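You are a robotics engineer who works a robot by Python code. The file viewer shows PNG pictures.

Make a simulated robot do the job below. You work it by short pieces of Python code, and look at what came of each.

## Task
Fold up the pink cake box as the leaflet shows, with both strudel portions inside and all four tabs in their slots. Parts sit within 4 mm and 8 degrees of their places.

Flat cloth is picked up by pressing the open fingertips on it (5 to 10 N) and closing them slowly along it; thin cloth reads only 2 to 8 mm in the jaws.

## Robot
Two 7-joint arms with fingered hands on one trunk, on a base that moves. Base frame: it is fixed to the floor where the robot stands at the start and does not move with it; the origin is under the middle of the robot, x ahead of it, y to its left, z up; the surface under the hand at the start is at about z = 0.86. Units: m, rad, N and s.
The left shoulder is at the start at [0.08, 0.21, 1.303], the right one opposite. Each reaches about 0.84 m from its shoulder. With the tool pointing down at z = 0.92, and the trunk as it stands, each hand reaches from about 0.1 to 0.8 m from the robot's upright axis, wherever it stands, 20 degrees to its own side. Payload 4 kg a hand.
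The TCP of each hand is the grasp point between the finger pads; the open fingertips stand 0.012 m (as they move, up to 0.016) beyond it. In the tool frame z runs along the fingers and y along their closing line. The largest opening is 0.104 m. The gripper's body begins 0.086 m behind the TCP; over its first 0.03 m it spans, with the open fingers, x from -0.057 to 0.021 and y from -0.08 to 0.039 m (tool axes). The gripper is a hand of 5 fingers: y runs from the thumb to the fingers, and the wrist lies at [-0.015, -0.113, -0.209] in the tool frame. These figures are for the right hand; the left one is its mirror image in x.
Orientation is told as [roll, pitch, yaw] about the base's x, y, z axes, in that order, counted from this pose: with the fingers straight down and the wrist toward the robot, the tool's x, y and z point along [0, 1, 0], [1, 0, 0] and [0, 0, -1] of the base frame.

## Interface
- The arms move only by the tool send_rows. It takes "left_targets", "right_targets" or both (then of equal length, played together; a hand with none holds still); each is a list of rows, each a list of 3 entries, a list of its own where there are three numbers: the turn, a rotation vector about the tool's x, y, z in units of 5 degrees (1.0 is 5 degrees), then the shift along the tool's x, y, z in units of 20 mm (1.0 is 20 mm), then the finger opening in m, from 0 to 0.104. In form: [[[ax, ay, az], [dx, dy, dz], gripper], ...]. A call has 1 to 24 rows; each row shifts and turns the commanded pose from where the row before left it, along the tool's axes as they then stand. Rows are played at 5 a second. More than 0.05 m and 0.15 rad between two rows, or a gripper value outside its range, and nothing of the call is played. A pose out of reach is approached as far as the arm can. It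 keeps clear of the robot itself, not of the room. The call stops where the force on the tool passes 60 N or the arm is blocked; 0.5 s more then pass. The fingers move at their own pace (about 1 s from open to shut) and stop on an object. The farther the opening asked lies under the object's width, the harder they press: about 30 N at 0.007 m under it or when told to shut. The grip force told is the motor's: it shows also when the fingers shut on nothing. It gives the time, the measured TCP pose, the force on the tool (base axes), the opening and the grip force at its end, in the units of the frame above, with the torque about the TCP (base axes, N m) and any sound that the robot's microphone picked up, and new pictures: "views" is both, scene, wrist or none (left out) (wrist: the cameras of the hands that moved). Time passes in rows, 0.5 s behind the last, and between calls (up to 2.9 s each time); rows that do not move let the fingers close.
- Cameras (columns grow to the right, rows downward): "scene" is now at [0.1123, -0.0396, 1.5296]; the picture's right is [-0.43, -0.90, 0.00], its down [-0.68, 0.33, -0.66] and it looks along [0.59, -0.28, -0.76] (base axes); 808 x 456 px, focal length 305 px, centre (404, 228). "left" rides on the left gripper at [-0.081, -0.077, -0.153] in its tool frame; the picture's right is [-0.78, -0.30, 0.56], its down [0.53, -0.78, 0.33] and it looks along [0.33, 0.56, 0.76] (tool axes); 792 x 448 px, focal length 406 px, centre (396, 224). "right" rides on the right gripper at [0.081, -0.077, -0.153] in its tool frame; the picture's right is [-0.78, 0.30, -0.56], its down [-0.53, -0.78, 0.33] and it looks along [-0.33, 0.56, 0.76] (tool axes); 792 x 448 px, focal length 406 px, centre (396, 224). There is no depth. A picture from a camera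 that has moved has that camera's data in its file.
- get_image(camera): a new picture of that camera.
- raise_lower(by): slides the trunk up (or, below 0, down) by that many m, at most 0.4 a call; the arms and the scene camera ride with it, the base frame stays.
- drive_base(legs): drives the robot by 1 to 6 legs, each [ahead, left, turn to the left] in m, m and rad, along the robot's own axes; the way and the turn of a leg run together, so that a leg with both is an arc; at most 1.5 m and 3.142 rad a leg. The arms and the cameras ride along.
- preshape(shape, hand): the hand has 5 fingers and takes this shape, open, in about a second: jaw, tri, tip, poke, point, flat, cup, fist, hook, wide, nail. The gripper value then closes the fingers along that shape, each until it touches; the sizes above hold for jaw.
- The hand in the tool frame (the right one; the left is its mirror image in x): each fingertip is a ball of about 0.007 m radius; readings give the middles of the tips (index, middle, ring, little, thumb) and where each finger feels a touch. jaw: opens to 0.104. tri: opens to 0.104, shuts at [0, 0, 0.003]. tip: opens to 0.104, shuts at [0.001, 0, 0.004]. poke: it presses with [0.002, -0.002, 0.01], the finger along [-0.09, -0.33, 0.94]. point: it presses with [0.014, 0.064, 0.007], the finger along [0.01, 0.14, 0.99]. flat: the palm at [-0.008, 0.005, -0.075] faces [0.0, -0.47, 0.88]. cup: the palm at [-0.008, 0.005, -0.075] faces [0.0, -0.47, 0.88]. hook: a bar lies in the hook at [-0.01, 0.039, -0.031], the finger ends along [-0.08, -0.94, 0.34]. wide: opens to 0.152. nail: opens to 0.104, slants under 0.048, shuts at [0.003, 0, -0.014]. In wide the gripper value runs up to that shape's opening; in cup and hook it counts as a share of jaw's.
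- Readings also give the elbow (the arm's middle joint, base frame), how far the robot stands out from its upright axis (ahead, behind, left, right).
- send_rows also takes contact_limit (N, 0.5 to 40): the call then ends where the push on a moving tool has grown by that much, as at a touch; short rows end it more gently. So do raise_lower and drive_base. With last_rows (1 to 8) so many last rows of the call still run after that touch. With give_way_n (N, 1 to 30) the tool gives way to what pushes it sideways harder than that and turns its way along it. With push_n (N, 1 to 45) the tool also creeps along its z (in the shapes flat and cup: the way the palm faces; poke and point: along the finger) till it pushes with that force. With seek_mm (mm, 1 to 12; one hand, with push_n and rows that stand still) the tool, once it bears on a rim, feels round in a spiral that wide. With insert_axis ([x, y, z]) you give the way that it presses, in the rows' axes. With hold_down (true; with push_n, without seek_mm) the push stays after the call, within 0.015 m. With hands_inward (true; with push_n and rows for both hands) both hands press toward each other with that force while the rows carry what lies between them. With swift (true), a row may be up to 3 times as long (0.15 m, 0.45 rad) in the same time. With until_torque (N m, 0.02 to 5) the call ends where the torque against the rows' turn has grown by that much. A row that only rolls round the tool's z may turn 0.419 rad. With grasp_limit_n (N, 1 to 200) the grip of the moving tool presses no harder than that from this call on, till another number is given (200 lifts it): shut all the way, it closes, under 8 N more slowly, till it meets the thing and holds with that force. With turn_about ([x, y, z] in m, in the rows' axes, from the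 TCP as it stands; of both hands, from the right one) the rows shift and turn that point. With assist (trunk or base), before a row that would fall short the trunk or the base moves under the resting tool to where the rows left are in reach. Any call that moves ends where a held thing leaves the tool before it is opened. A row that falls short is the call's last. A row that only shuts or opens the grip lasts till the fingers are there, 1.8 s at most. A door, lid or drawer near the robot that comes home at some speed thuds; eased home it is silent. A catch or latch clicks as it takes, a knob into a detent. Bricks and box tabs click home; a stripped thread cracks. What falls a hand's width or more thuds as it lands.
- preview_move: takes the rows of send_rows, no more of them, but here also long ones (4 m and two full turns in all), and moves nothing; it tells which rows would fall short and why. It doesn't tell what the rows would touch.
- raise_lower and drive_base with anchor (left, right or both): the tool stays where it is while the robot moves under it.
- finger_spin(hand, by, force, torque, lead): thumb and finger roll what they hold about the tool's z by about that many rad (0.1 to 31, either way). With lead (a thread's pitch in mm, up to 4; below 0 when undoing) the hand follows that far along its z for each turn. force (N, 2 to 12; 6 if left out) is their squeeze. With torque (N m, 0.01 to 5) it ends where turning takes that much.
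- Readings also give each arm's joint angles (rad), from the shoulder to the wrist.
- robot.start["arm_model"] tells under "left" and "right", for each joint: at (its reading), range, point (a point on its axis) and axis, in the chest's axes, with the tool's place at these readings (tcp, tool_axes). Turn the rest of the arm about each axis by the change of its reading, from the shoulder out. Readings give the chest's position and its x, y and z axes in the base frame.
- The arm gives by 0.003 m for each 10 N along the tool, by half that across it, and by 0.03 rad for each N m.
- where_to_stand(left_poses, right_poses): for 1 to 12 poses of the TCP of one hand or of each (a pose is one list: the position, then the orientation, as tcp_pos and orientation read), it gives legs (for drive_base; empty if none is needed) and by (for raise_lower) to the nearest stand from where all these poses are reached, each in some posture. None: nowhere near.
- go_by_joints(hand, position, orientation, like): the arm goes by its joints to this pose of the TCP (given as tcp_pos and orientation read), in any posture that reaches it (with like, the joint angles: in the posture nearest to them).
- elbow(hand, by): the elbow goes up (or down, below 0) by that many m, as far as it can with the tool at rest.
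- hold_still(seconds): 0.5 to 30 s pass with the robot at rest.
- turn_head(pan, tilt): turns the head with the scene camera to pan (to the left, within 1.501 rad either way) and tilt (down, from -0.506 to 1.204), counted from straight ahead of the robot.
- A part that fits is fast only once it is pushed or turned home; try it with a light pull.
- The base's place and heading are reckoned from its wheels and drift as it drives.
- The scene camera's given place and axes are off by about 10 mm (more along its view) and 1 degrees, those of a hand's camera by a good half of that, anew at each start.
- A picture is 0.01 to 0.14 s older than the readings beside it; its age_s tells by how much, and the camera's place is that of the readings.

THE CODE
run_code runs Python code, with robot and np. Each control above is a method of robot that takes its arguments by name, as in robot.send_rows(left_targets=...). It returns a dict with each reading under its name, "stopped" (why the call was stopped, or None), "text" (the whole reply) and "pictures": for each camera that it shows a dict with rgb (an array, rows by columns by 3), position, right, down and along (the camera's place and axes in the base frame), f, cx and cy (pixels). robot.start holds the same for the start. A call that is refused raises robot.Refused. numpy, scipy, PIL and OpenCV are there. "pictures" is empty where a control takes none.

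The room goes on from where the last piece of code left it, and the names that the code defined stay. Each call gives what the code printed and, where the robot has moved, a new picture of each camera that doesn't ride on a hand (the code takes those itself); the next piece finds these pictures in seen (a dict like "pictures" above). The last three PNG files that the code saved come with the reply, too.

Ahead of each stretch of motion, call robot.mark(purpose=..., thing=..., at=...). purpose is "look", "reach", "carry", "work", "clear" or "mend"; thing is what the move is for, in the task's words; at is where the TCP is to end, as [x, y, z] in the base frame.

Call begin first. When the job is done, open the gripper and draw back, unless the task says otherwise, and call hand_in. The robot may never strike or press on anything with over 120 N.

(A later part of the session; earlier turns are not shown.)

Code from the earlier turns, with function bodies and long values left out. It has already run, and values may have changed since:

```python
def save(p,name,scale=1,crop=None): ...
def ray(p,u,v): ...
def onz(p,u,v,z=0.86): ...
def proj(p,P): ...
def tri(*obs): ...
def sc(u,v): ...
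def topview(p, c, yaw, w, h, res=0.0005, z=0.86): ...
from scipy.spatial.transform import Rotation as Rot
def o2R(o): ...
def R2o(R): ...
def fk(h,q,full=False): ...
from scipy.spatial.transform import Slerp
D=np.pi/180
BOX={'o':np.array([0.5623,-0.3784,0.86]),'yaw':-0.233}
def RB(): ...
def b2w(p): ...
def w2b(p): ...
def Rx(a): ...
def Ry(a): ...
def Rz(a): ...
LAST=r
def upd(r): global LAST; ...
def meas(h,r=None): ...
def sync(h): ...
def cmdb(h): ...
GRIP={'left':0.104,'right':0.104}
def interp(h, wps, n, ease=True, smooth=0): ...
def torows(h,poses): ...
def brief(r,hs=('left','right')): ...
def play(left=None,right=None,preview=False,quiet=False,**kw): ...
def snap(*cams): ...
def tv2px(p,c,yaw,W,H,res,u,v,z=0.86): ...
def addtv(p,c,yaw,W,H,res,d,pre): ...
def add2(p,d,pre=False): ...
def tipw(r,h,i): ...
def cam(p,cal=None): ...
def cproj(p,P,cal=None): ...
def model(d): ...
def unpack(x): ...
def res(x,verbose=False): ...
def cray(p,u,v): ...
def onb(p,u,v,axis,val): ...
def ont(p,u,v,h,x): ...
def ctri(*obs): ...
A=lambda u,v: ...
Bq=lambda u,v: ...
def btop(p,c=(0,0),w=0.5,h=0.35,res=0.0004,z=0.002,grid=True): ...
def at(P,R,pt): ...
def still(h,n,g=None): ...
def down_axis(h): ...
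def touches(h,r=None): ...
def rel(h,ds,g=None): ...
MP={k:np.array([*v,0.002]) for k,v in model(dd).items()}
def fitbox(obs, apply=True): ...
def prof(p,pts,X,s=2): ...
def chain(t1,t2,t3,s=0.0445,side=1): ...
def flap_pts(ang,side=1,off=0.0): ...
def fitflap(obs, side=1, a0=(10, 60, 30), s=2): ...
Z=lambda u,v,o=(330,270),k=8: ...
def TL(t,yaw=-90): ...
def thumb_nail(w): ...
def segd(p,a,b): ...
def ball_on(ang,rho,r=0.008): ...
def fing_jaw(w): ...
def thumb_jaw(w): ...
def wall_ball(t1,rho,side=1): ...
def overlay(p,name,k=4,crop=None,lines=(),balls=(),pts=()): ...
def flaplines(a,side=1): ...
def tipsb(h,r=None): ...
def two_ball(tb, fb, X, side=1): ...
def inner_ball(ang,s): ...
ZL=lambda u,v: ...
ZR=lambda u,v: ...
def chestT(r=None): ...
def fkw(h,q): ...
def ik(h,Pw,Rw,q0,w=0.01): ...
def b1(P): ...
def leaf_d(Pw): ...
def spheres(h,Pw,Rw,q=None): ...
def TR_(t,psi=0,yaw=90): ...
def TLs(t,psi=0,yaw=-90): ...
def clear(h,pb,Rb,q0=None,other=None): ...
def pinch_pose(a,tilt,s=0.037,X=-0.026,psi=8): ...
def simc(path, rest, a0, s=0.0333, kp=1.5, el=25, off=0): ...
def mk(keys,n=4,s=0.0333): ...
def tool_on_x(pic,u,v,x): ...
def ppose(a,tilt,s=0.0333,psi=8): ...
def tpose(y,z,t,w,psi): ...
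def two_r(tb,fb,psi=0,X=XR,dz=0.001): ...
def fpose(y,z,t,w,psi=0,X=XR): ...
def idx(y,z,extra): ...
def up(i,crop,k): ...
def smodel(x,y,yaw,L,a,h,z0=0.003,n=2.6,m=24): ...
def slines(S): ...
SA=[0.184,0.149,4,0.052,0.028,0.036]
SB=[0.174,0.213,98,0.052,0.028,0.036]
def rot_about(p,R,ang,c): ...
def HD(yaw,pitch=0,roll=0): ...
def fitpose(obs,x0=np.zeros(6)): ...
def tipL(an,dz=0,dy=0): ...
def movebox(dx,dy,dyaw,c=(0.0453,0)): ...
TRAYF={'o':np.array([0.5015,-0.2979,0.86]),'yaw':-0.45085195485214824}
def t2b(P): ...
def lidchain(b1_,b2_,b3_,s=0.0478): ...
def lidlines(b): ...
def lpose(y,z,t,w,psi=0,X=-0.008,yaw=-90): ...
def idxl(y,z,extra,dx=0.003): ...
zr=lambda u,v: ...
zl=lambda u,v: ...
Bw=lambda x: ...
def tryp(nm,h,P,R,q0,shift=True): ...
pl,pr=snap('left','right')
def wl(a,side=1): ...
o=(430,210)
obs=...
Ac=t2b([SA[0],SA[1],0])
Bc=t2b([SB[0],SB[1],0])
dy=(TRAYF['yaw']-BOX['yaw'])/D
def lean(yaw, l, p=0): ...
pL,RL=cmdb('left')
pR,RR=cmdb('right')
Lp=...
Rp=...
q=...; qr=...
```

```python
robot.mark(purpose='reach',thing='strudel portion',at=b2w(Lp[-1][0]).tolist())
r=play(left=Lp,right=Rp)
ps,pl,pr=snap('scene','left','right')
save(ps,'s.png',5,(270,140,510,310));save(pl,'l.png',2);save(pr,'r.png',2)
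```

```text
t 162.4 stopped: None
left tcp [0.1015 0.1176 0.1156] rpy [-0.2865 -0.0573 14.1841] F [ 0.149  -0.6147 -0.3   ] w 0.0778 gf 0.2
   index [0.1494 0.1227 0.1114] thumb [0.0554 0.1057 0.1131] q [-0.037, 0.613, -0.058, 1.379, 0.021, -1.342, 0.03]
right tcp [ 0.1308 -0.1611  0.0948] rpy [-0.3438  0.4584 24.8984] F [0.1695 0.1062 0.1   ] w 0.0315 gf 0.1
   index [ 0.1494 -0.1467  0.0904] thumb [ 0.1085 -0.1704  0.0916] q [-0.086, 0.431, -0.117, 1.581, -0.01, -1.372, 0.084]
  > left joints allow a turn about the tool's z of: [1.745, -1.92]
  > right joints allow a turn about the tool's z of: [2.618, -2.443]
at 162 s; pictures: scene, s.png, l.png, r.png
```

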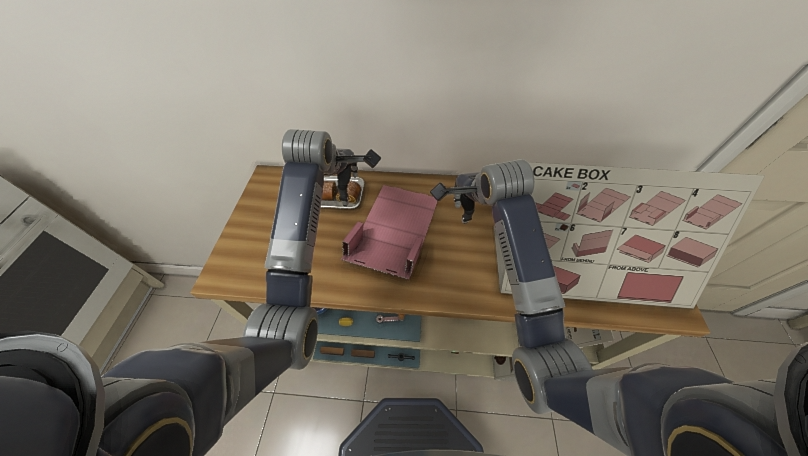

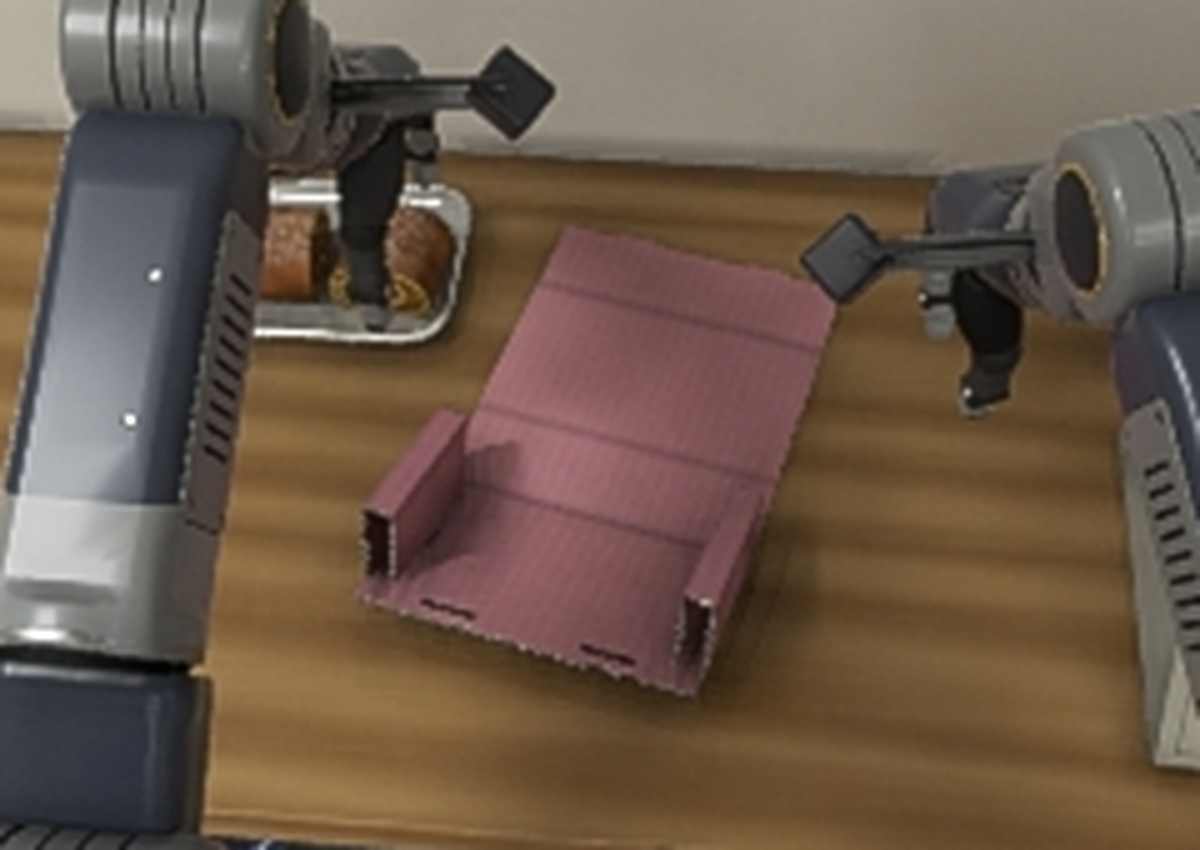

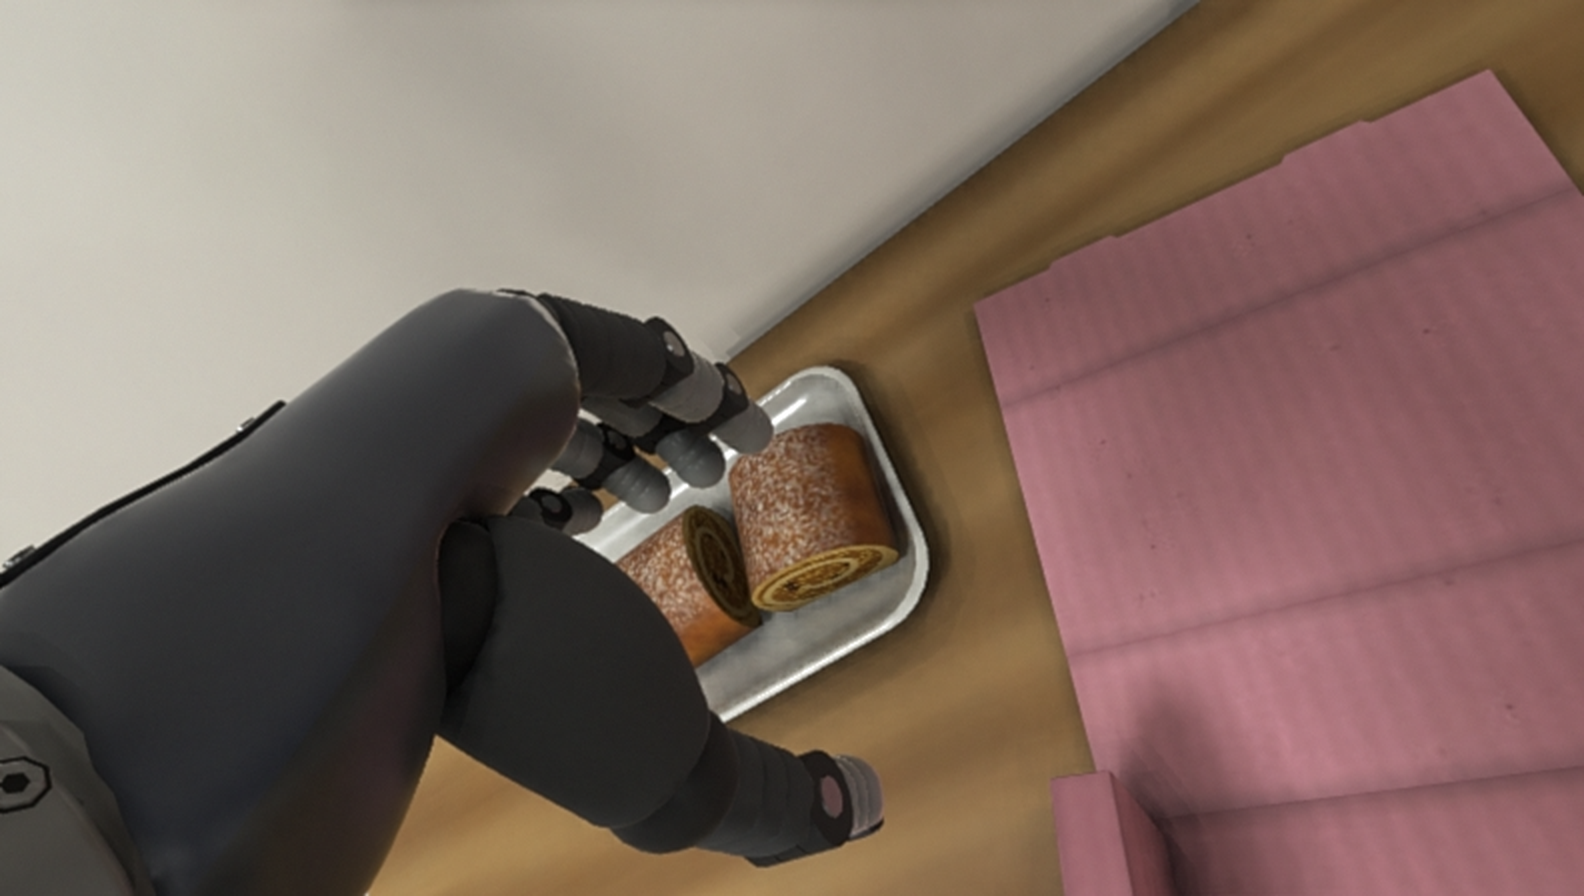

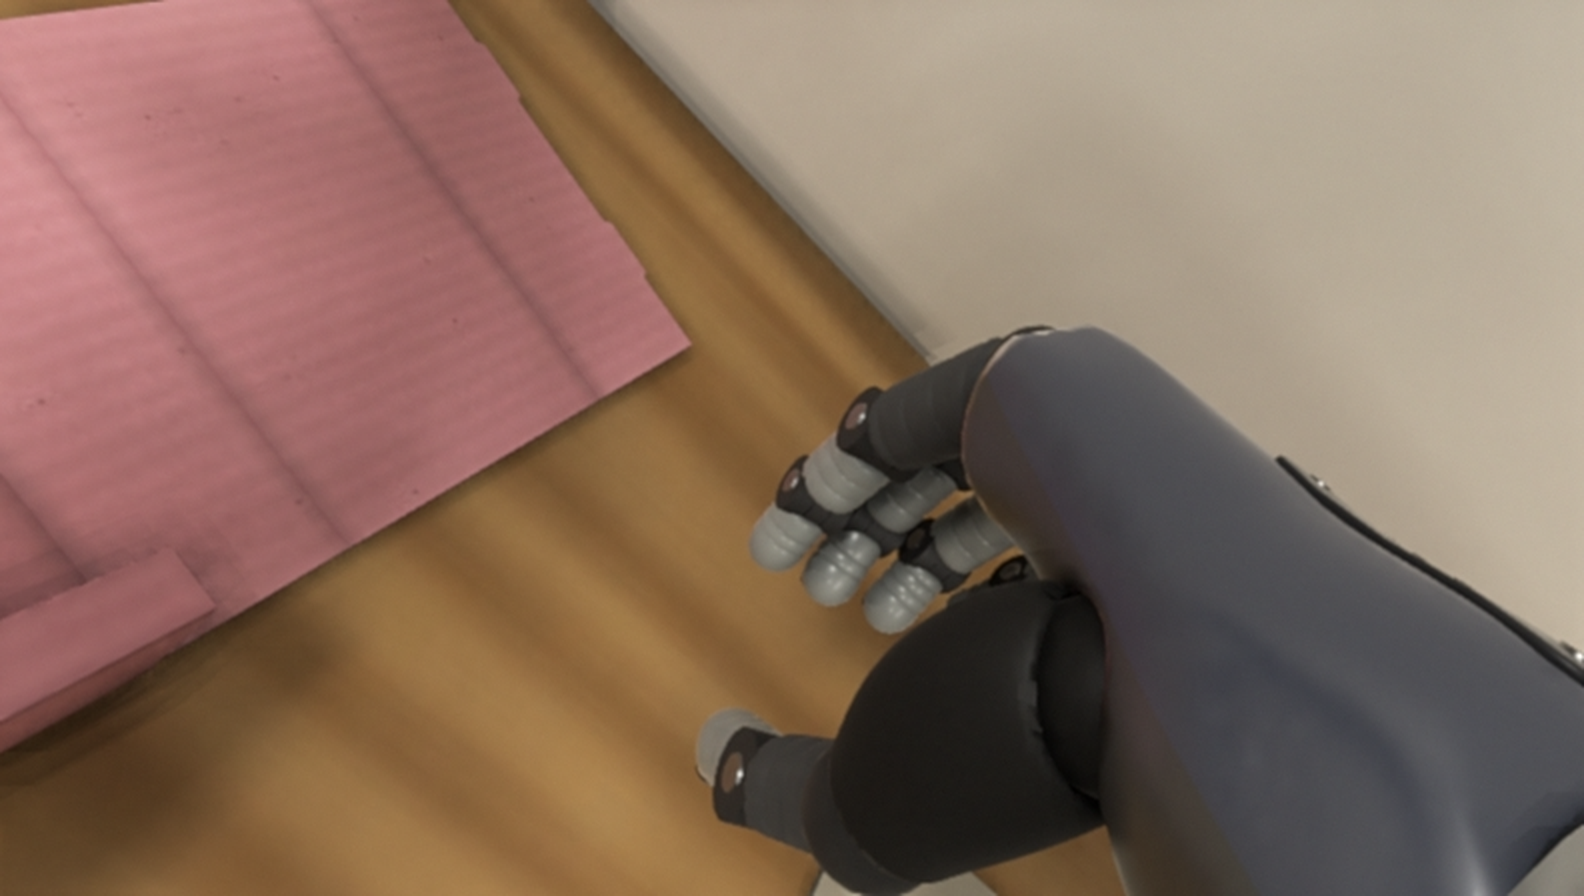

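```python
PRE=(ps,pl,pr)
SAb=[Ac[0],Ac[1],SA[2]+dy,*SA[3:]];SBb=[Bc[0],Bc[1],SB[2]+dy,*SB[3:]]
overlay(pl,'l.png',6,(280,160,500,380),lines=slines(SAb)+slines(SBb))
fitbox([(pl,'TL',975,304),(pl,'TR',1490,69)],apply=False)
fitbox([(pr,'TR',690,344),(pl,'TL',975,304),(pl,'TR',1490,69)],apply=False)
```

```text
shift [-0.0005 -0.0006  0.    ] dyaw 0.43094141304358424 res [-1.3  0.4  0.6 -0.5]
shift [-0.0007 -0.0001  0.    ] dyaw 0.31281541231315735 res [ 0.5 -0.4 -1.4  0.4  0.9 -0.1]
at 162 s; pictures: l.png
```

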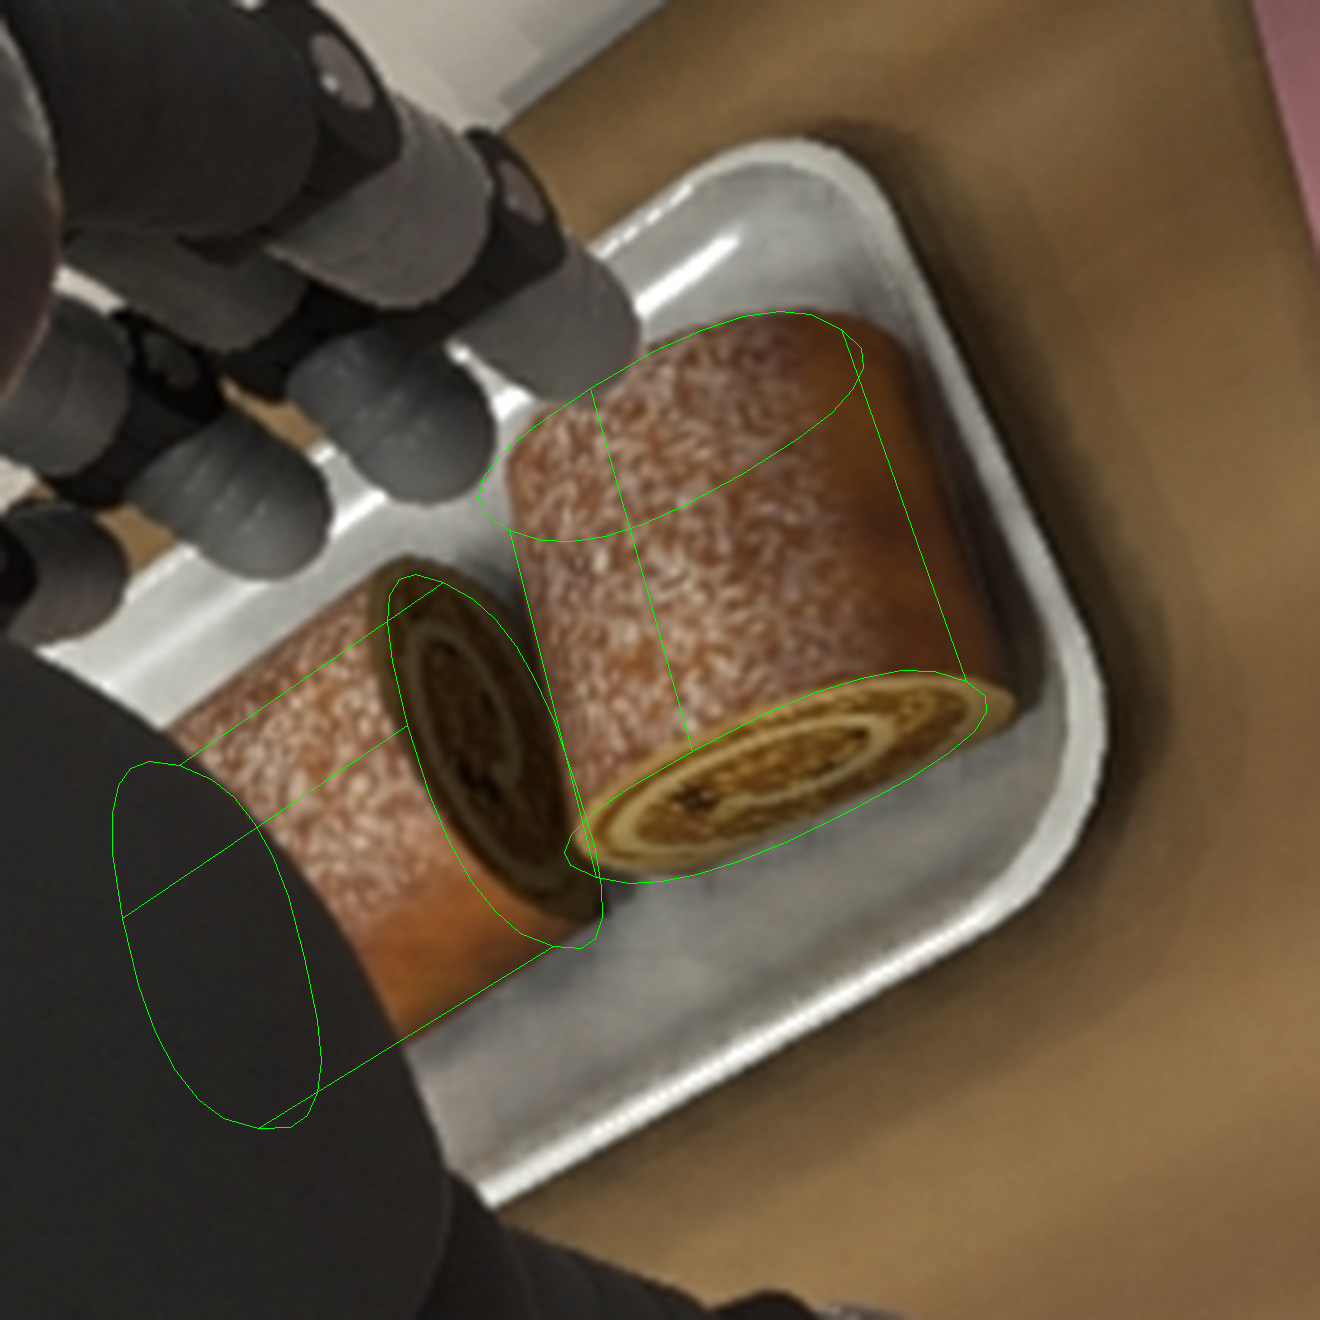

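```python
SAb[1]-=0.0035;SBb[0]+=0.003;SBb[1]+=0.001
robot.mark(purpose='reach',thing='strudel portion',at=b2w([0.106,0.228,0.115]).tolist())
r=upd(robot.drive_base(legs=[[0.04,0.105,0]],anchor='right'))
sync('left');sync('right');brief(r);print(r['robot x, y, heading'],r['stands out'])
ps,pl,pr=snap('scene','left','right')
save(ps,'s.png',5,(290,140,530,310));save(pl,'l.png',2);save(pr,'r.png',2)
```

```text
t 165.2 stopped: None
left tcp [0.1075 0.2314 0.1142] rpy [-0.2865 -0.0573 14.1841] F [-0.339  -0.2123  0.    ] w 0.0778 gf 0.1
   index [0.1555 0.2364 0.11  ] thumb [0.0615 0.2194 0.1117] q [-0.035, 0.611, -0.058, 1.379, 0.021, -1.34, 0.03]
right tcp [ 0.1287 -0.1614  0.0956] rpy [-0.573   0.5157 25.013 ] F [1.6    0.6481 0.3   ] w 0.0315 gf 0.1
   index [ 0.1472 -0.147   0.0911] thumb [ 0.1064 -0.1707  0.0924] q [0.131, 0.3, -0.003, 1.752, 0.143, -1.428, -0.225]
[0.0899, -0.159, -0.241] [0.69, 0.27, 0.278, 0.292]
at 165 s; pictures: scene, s.png, l.png, r.png
```

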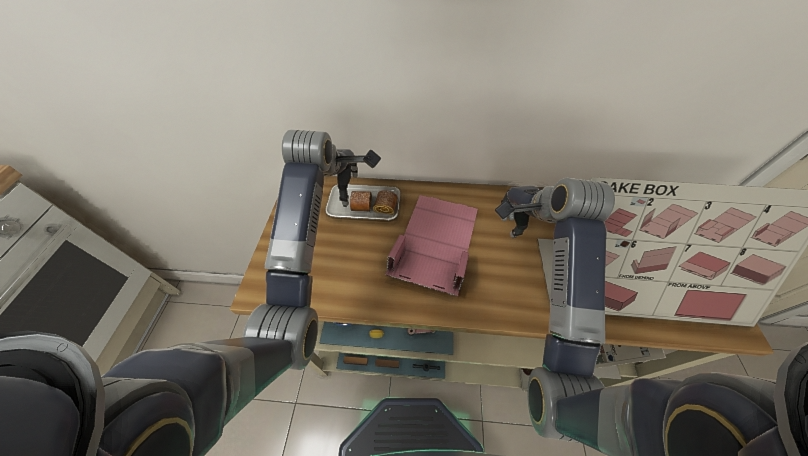

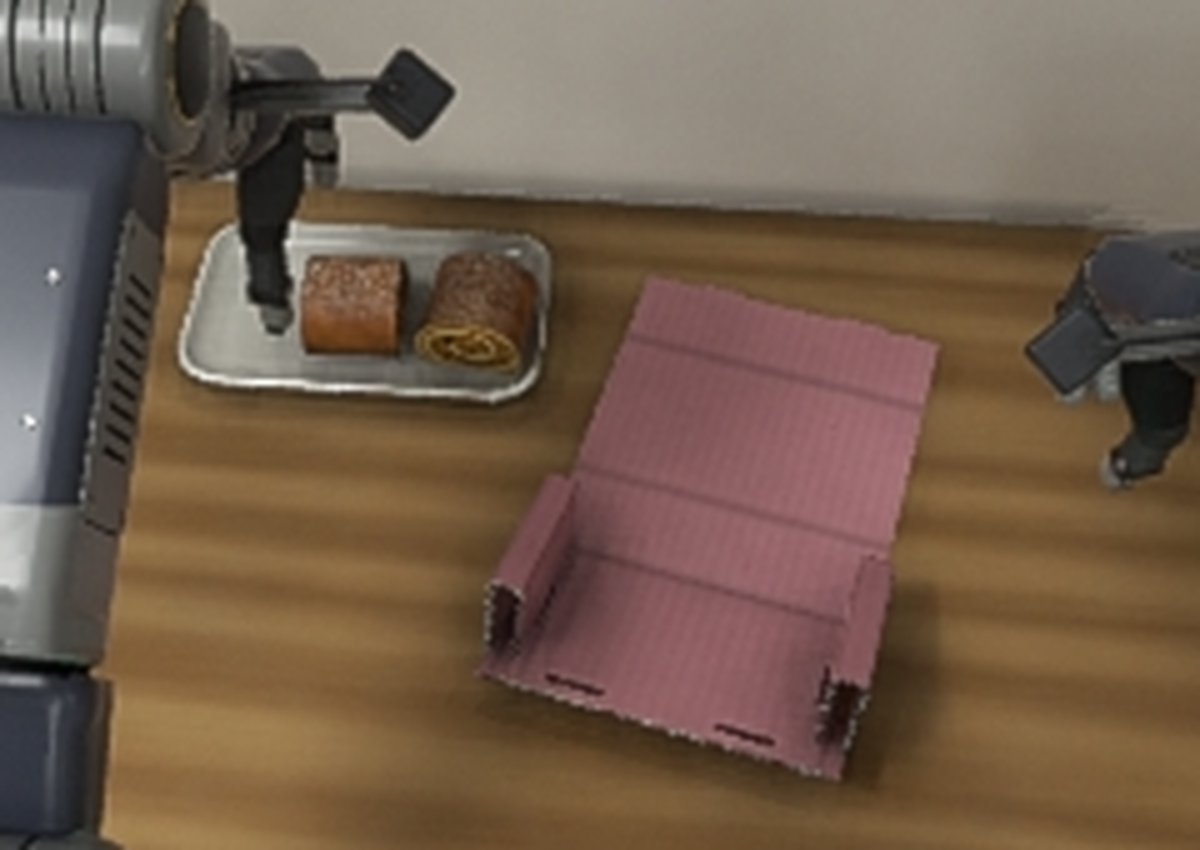

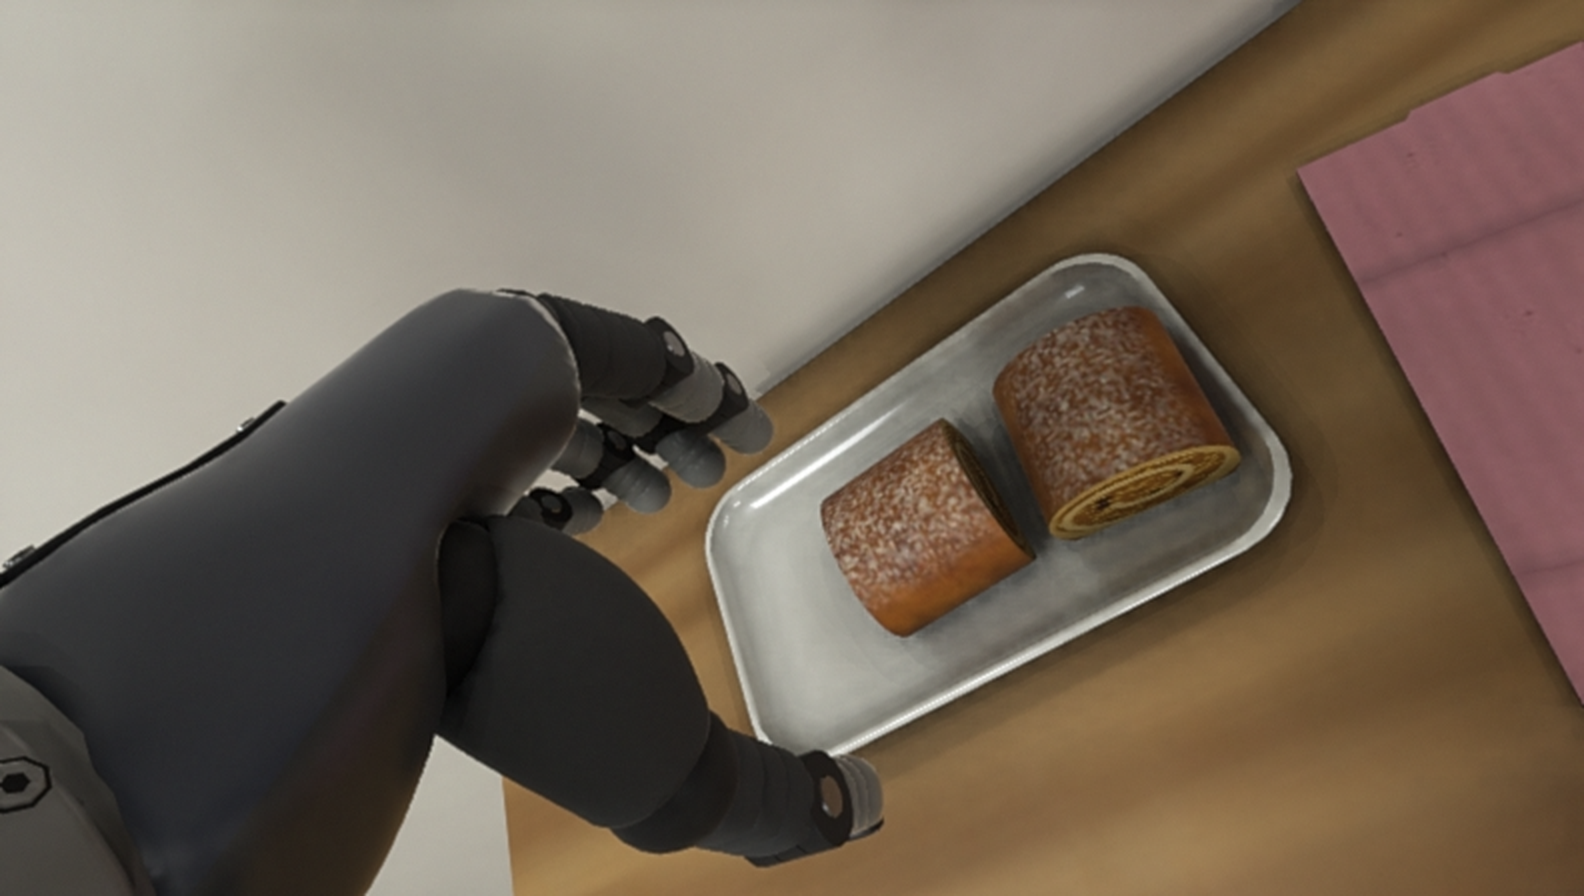

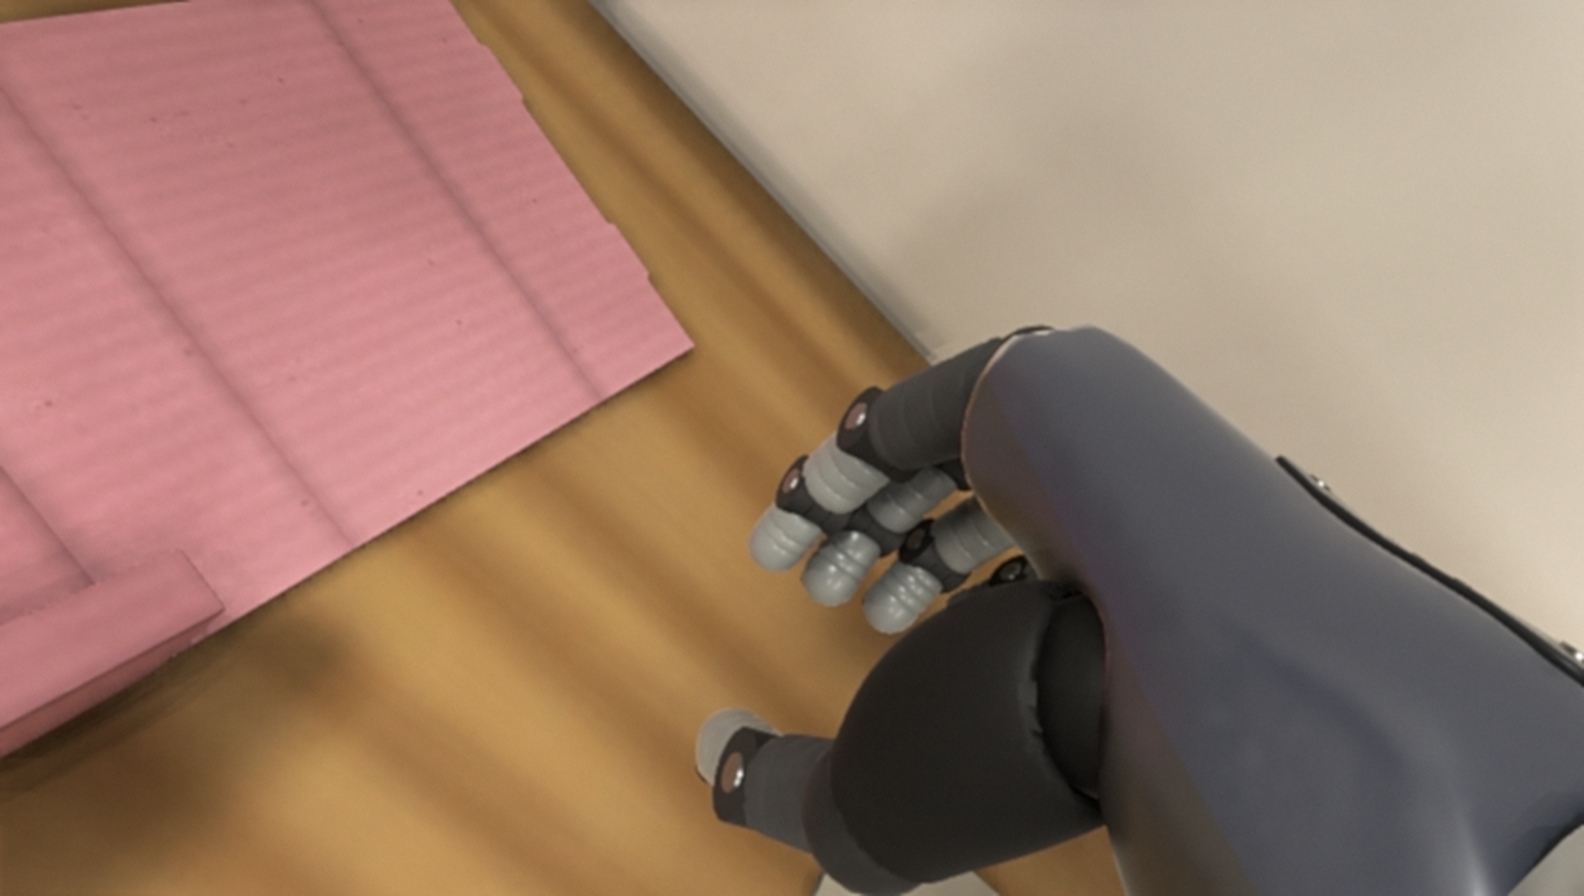

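```python
MP['L2L']=np.array([0.1865,0.0841,0.002]);MP['L2R']=np.array([0.1865,-0.0841,0.002]);MP['L1L']=np.array([0.0948,0.0841,0.002]);MP['L1R']=np.array([0.0948,-0.0841,0.002])
print('pre');fitbox([(PRE[2],'TR',690,344),(PRE[2],'L2R',598,399),(PRE[2],'L1R',353,543),(PRE[1],'TL',975,304),(PRE[1],'L2L',1005,409),(PRE[1],'L1L',1072,655)],apply=False)
print('post');obs=[(pr,'TR',693,346),(pr,'L2R',602,401),(pr,'L1R',357,546),(pl,'TL',1297,173),(pl,'L2L',1360,287),(pl,'L1L',1517,576)]
fitbox(obs,apply=False)
fitbox(obs[:3],apply=False);fitbox(obs[3:],apply=False)
overlay(pl,'l.png',6,(390,130,650,340),lines=slines(SAb)+slines(SBb))
```

```text
pre
shift [-0.0008 -0.0017  0.    ] dyaw 0.5820742449066767 res [ 1.1  0.   1.4 -0.1 -0.4  2.4 -0.6  0.6 -1.6 -0.6 -1.3  0.4]
post
shift [ 0.0003 -0.0005  0.    ] dyaw 0.655274841002987 res [ 0.3  0.7  0.5  0.6 -0.1  2.6 -1.7  0.1 -1.8 -0.1  0.1 -0.3]
shift [0.0012 0.0011 0.    ] dyaw 0.39247017029400627 res [ 0.4 -0.1  0.4 -0.6 -0.5  0.4]
shift [-0.0007  0.0003  0.    ] dyaw 0.20599970059464032 res [ 0.1 -0.3 -0.4 -0.2  0.2  0.3]
at 165 s; pictures: l.png
```

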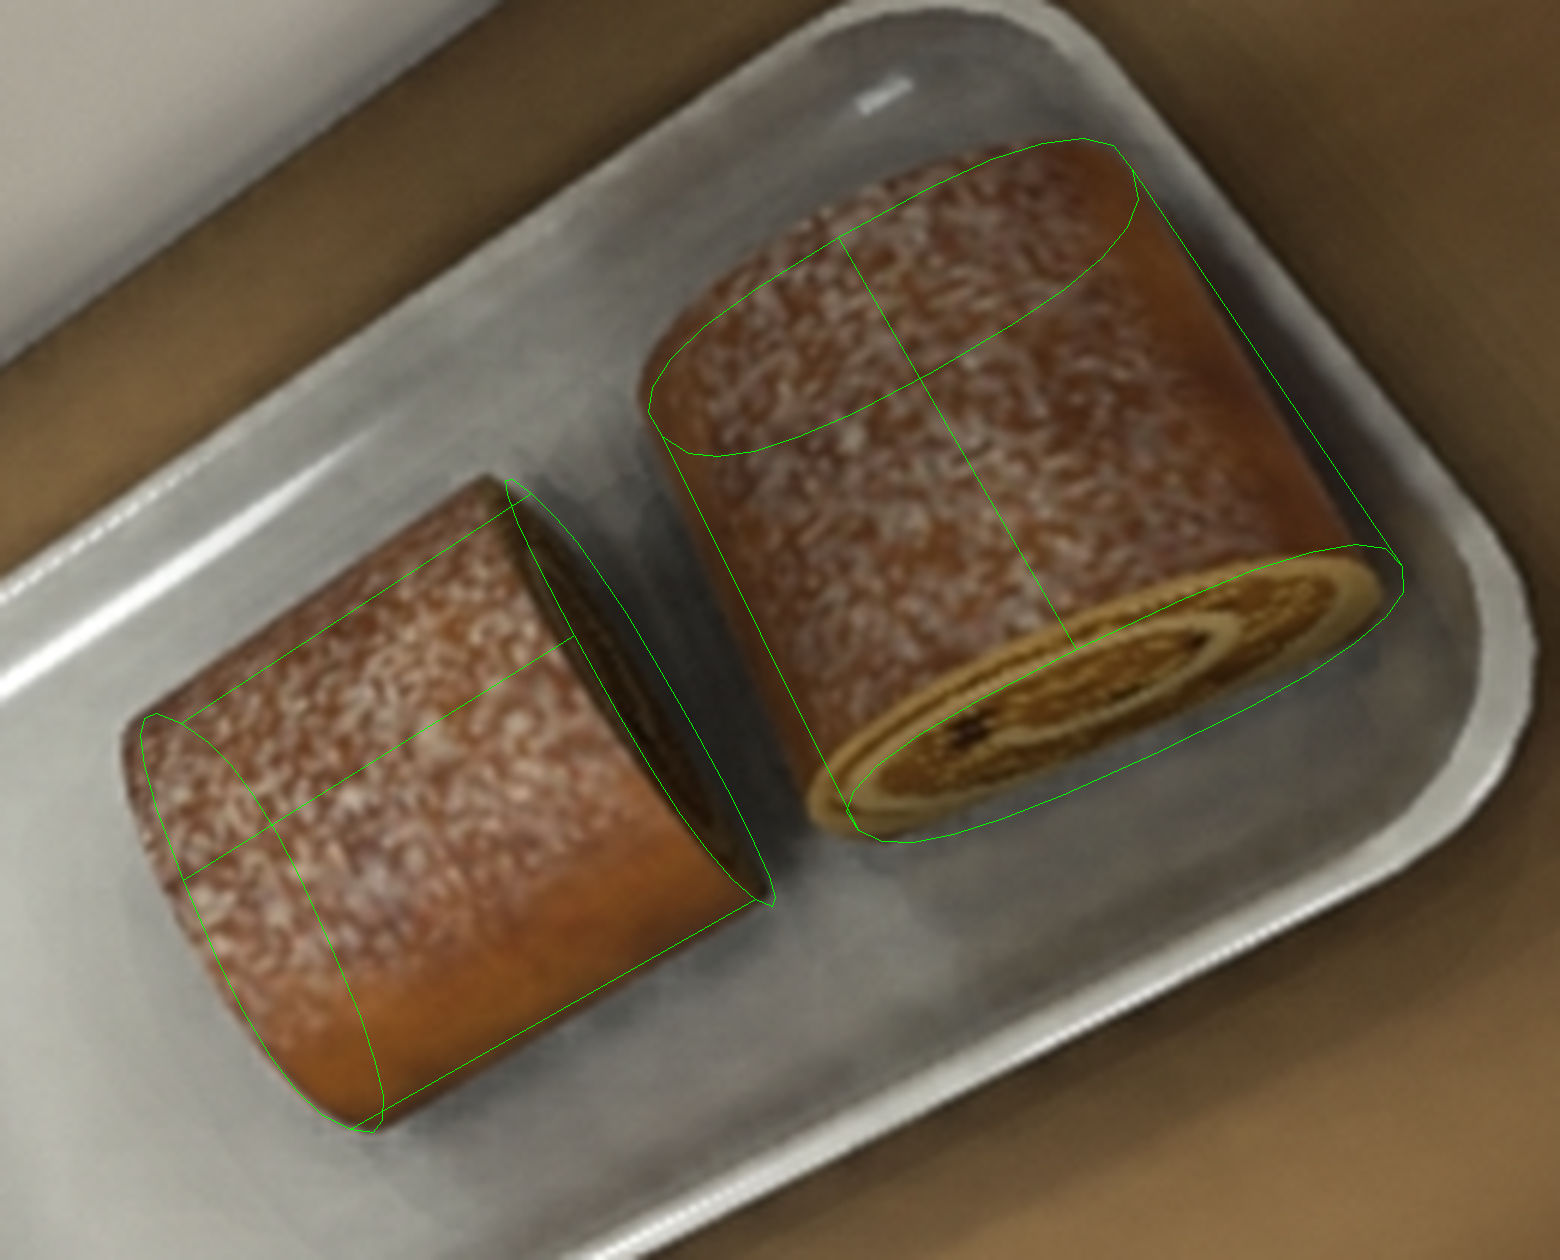

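```python
movebox(-0.0004,0.0003,0.3,c=(0.14,0))
SBb=[0.1475,0.229,104.5,0.052,0.029,0.037];SAb=[0.163,0.1632,8.5,0.052,0.029,0.037]
overlay(pl,'l.png',5,(340,110,660,390),lines=slines(SAb)+slines(SBb))
Bax=np.array([np.cos(14.5*D),np.sin(14.5*D),0]);Aax=np.array([np.cos(-81.5*D),np.sin(-81.5*D),0])
for nm,u,v in [('far',850,400),('far',950,333),('near',1000,668),('near',1150,592),('right',1200,345),('right',1260,415)]:
    P=onb(pl,u/2,v/2,2,0.012);print(nm,P.round(4),'B',round((P-np.r_[SBb[:2],0])@Bax,4),'A',round((P-np.r_[SAb[:2],0])@Aax,4))
robot.mark(purpose='reach',thing='strudel portion',at=b2w([SBb[0],SBb[1],0.021]).tolist())
r=upd(robot.preshape(shape='tri',hand='left'));GRIP['left']=0.104;brief(r);print(r['left_fingertips'])
```

```text
far [0.2143 0.2535 0.012 ] B 0.0708 A -0.0817
far [0.2245 0.207  0.012 ] B 0.069 A -0.0342
near [0.0988 0.217  0.012 ] B -0.0501 A -0.0627
near [0.1105 0.1669 0.012 ] B -0.0513 A -0.0114
right [0.1817 0.1298 0.012 ] B 0.0083 A 0.0357
right [0.1529 0.1223 0.012 ] B -0.0214 A 0.0389
t 166.1 stopped: None
left tcp [0.1085 0.2307 0.114 ] rpy [-0.2865 -0.0573 13.8841] F [-0.085  -0.0526  0.1   ] w 0.1021 gf 0.1
   index [0.1667 0.2367 0.1119] thumb [0.0501 0.2158 0.1133] q [-0.037, 0.613, -0.058, 1.379, 0.021, -1.34, 0.03]
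right tcp [ 0.1298 -0.1625  0.0954] rpy [-0.4584  0.4011 24.713 ] F [ 0.2105 -0.3401 -0.7   ] w 0.0315 gf 0.1
   index [ 0.1484 -0.1481  0.091 ] thumb [ 0.1075 -0.1717  0.0922] q [0.129, 0.302, -0.003, 1.752, 0.143, -1.428, -0.223]
[[-0.0082, 0.0579, 0.0022], [0.0099, 0.0587, 0.0041], [0.025, -0.007, -0.0502], [0.0369, -0.0087, -0.0559], [-0.0005, -0.0603, 0.0006]]
at 166 s; pictures: scene, l.png
```

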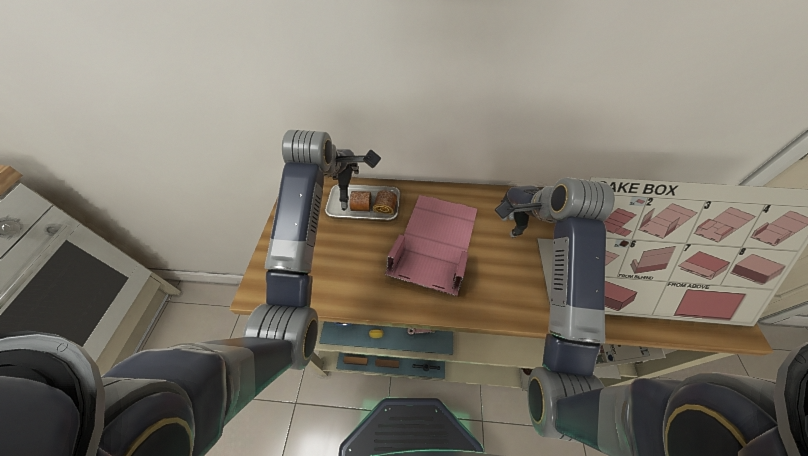

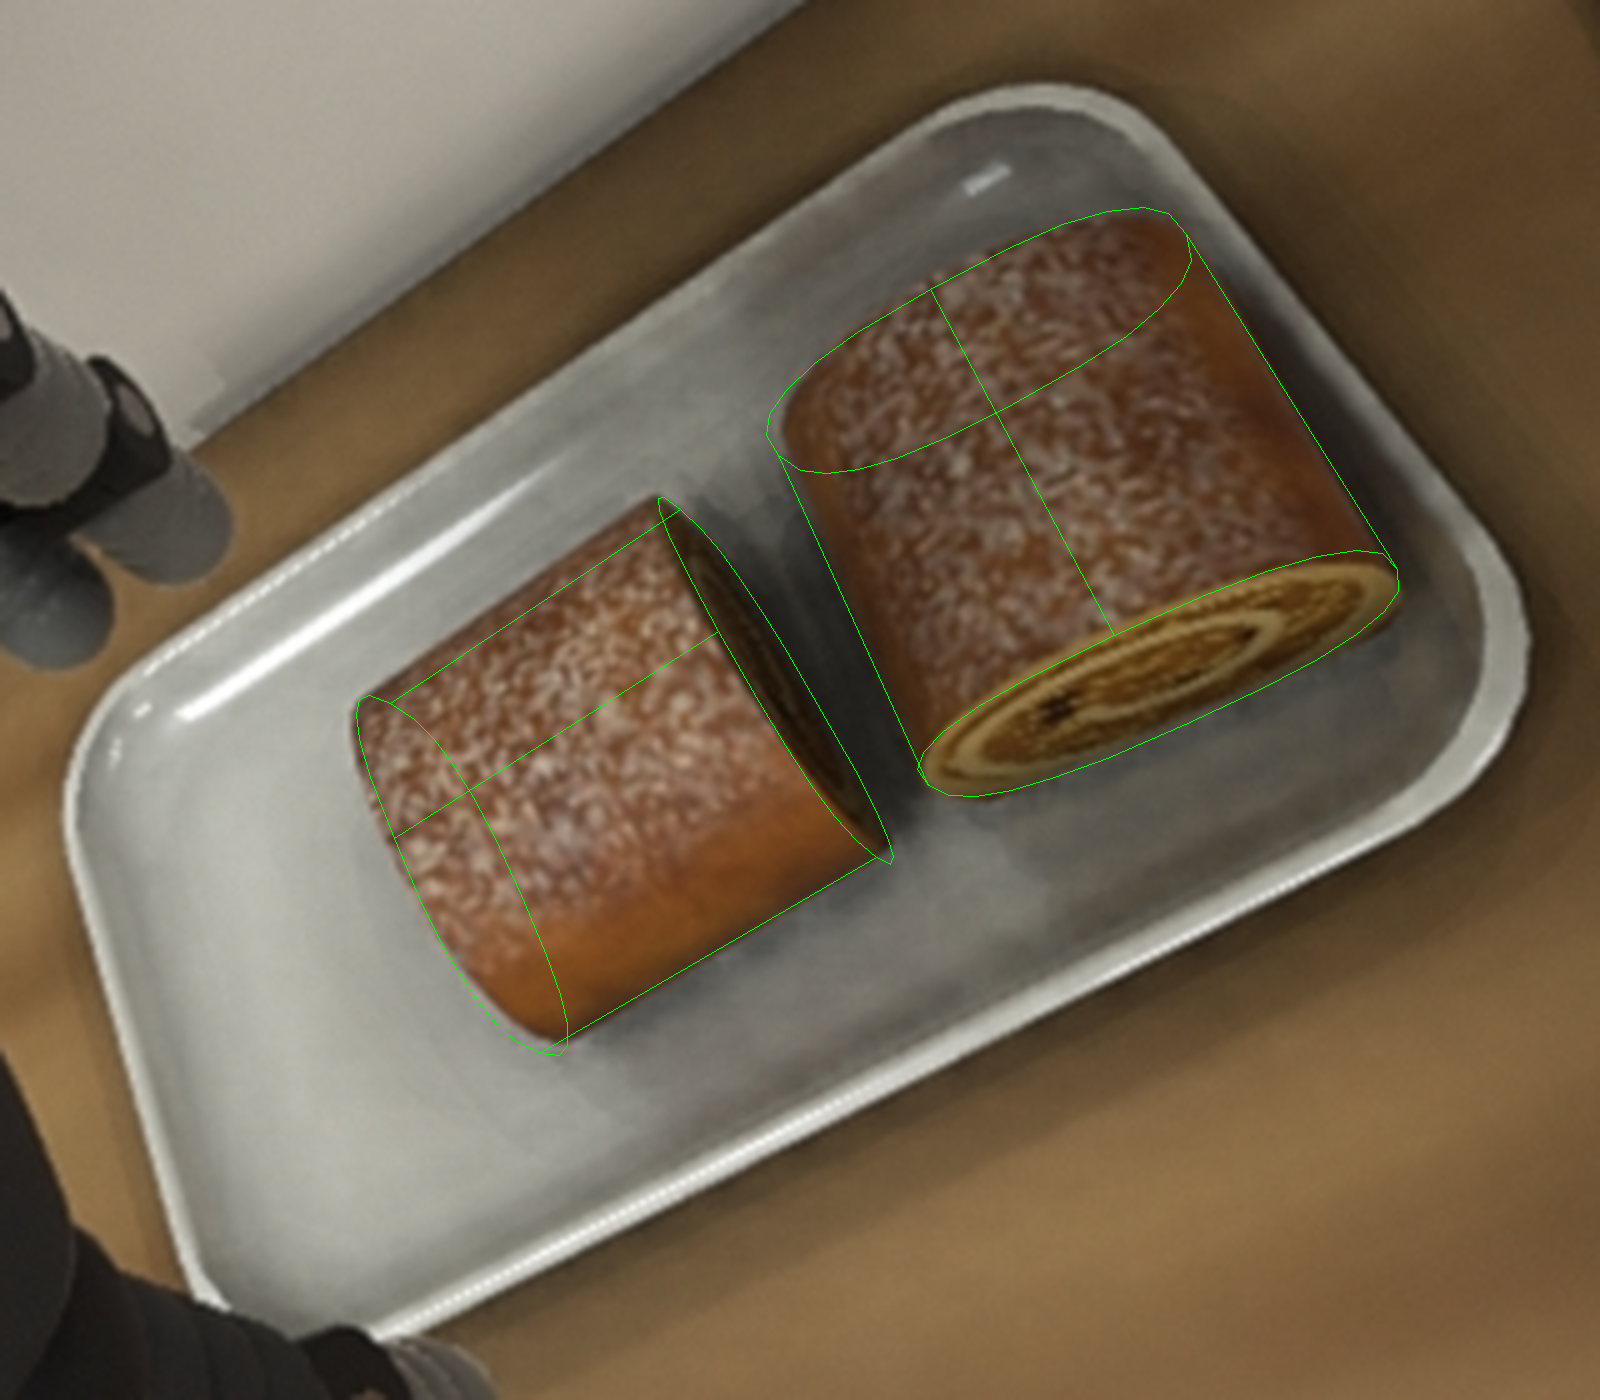

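```python
sync('left')
SBb[:2]=[0.148,0.2285]
PB=np.array([SBb[0],SBb[1],0.0])+0.001*Bax;RBg=HD(14.5)
Lp=interp('left',[(PB+[-0.012,0,0.085],RBg,0.076),(PB+[0,0,0.058],RBg,0.076),(PB+[0,0,0.021],RBg,0.076)],8,smooth=1)
Lp=[(p,R,0.076) for p,R,g in Lp]
for p in Lp: print(p[0].round(4))
r=play(left=Lp,grasp_limit_n=12)
print(r['left_fingertips'])
ps,pl=snap('scene','left')
save(pl,'l.png',2);save(ps,'s.png',6,(300,150,440,250))
```

```text
[0.1158 0.2302 0.1066]
[0.1246 0.2296 0.0976]
[0.1339 0.2291 0.0865]
[0.142  0.2288 0.073 ]
[0.1472 0.2288 0.0583]
[0.1489 0.2288 0.0439]
[0.149  0.2288 0.0314]
[0.149  0.2288 0.021 ]
t 168.2 stopped: None
left tcp [0.1485 0.2279 0.0236] rpy [-0.4011  0.2865 14.3424] F [0.7855 0.251  5.    ] w 0.0781 gf 0.0
   index [0.1947 0.2307 0.0199] thumb [0.1038 0.2171 0.0206] q [-0.066, 0.648, -0.063, 1.007, 0.0, -1.011, 0.073]
right tcp [ 0.1294 -0.1627  0.0955] rpy [-0.4584  0.4011 24.713 ] F [ 0.4535 -0.5425  0.    ] w 0.0315 gf 0.0
   index [ 0.1479 -0.1484  0.0911] thumb [ 0.107  -0.1719  0.0923] q [0.129, 0.302, -0.003, 1.751, 0.143, -1.426, -0.223]
  > left_touch: [-, -, -, -, [-0.0026, -0.0527, 0.0106]]
  > left joints allow a turn about the tool's z of: [1.222, -1.396]
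[[-0.0088, 0.0455, 0.0035], [0.0084, 0.045, 0.004], [0.0252, -0.0072, -0.0552], [0.0362, -0.0075, -0.0616], [0.0006, -0.046, 0.0032]]
at 168 s; pictures: scene, l.png, s.png
```

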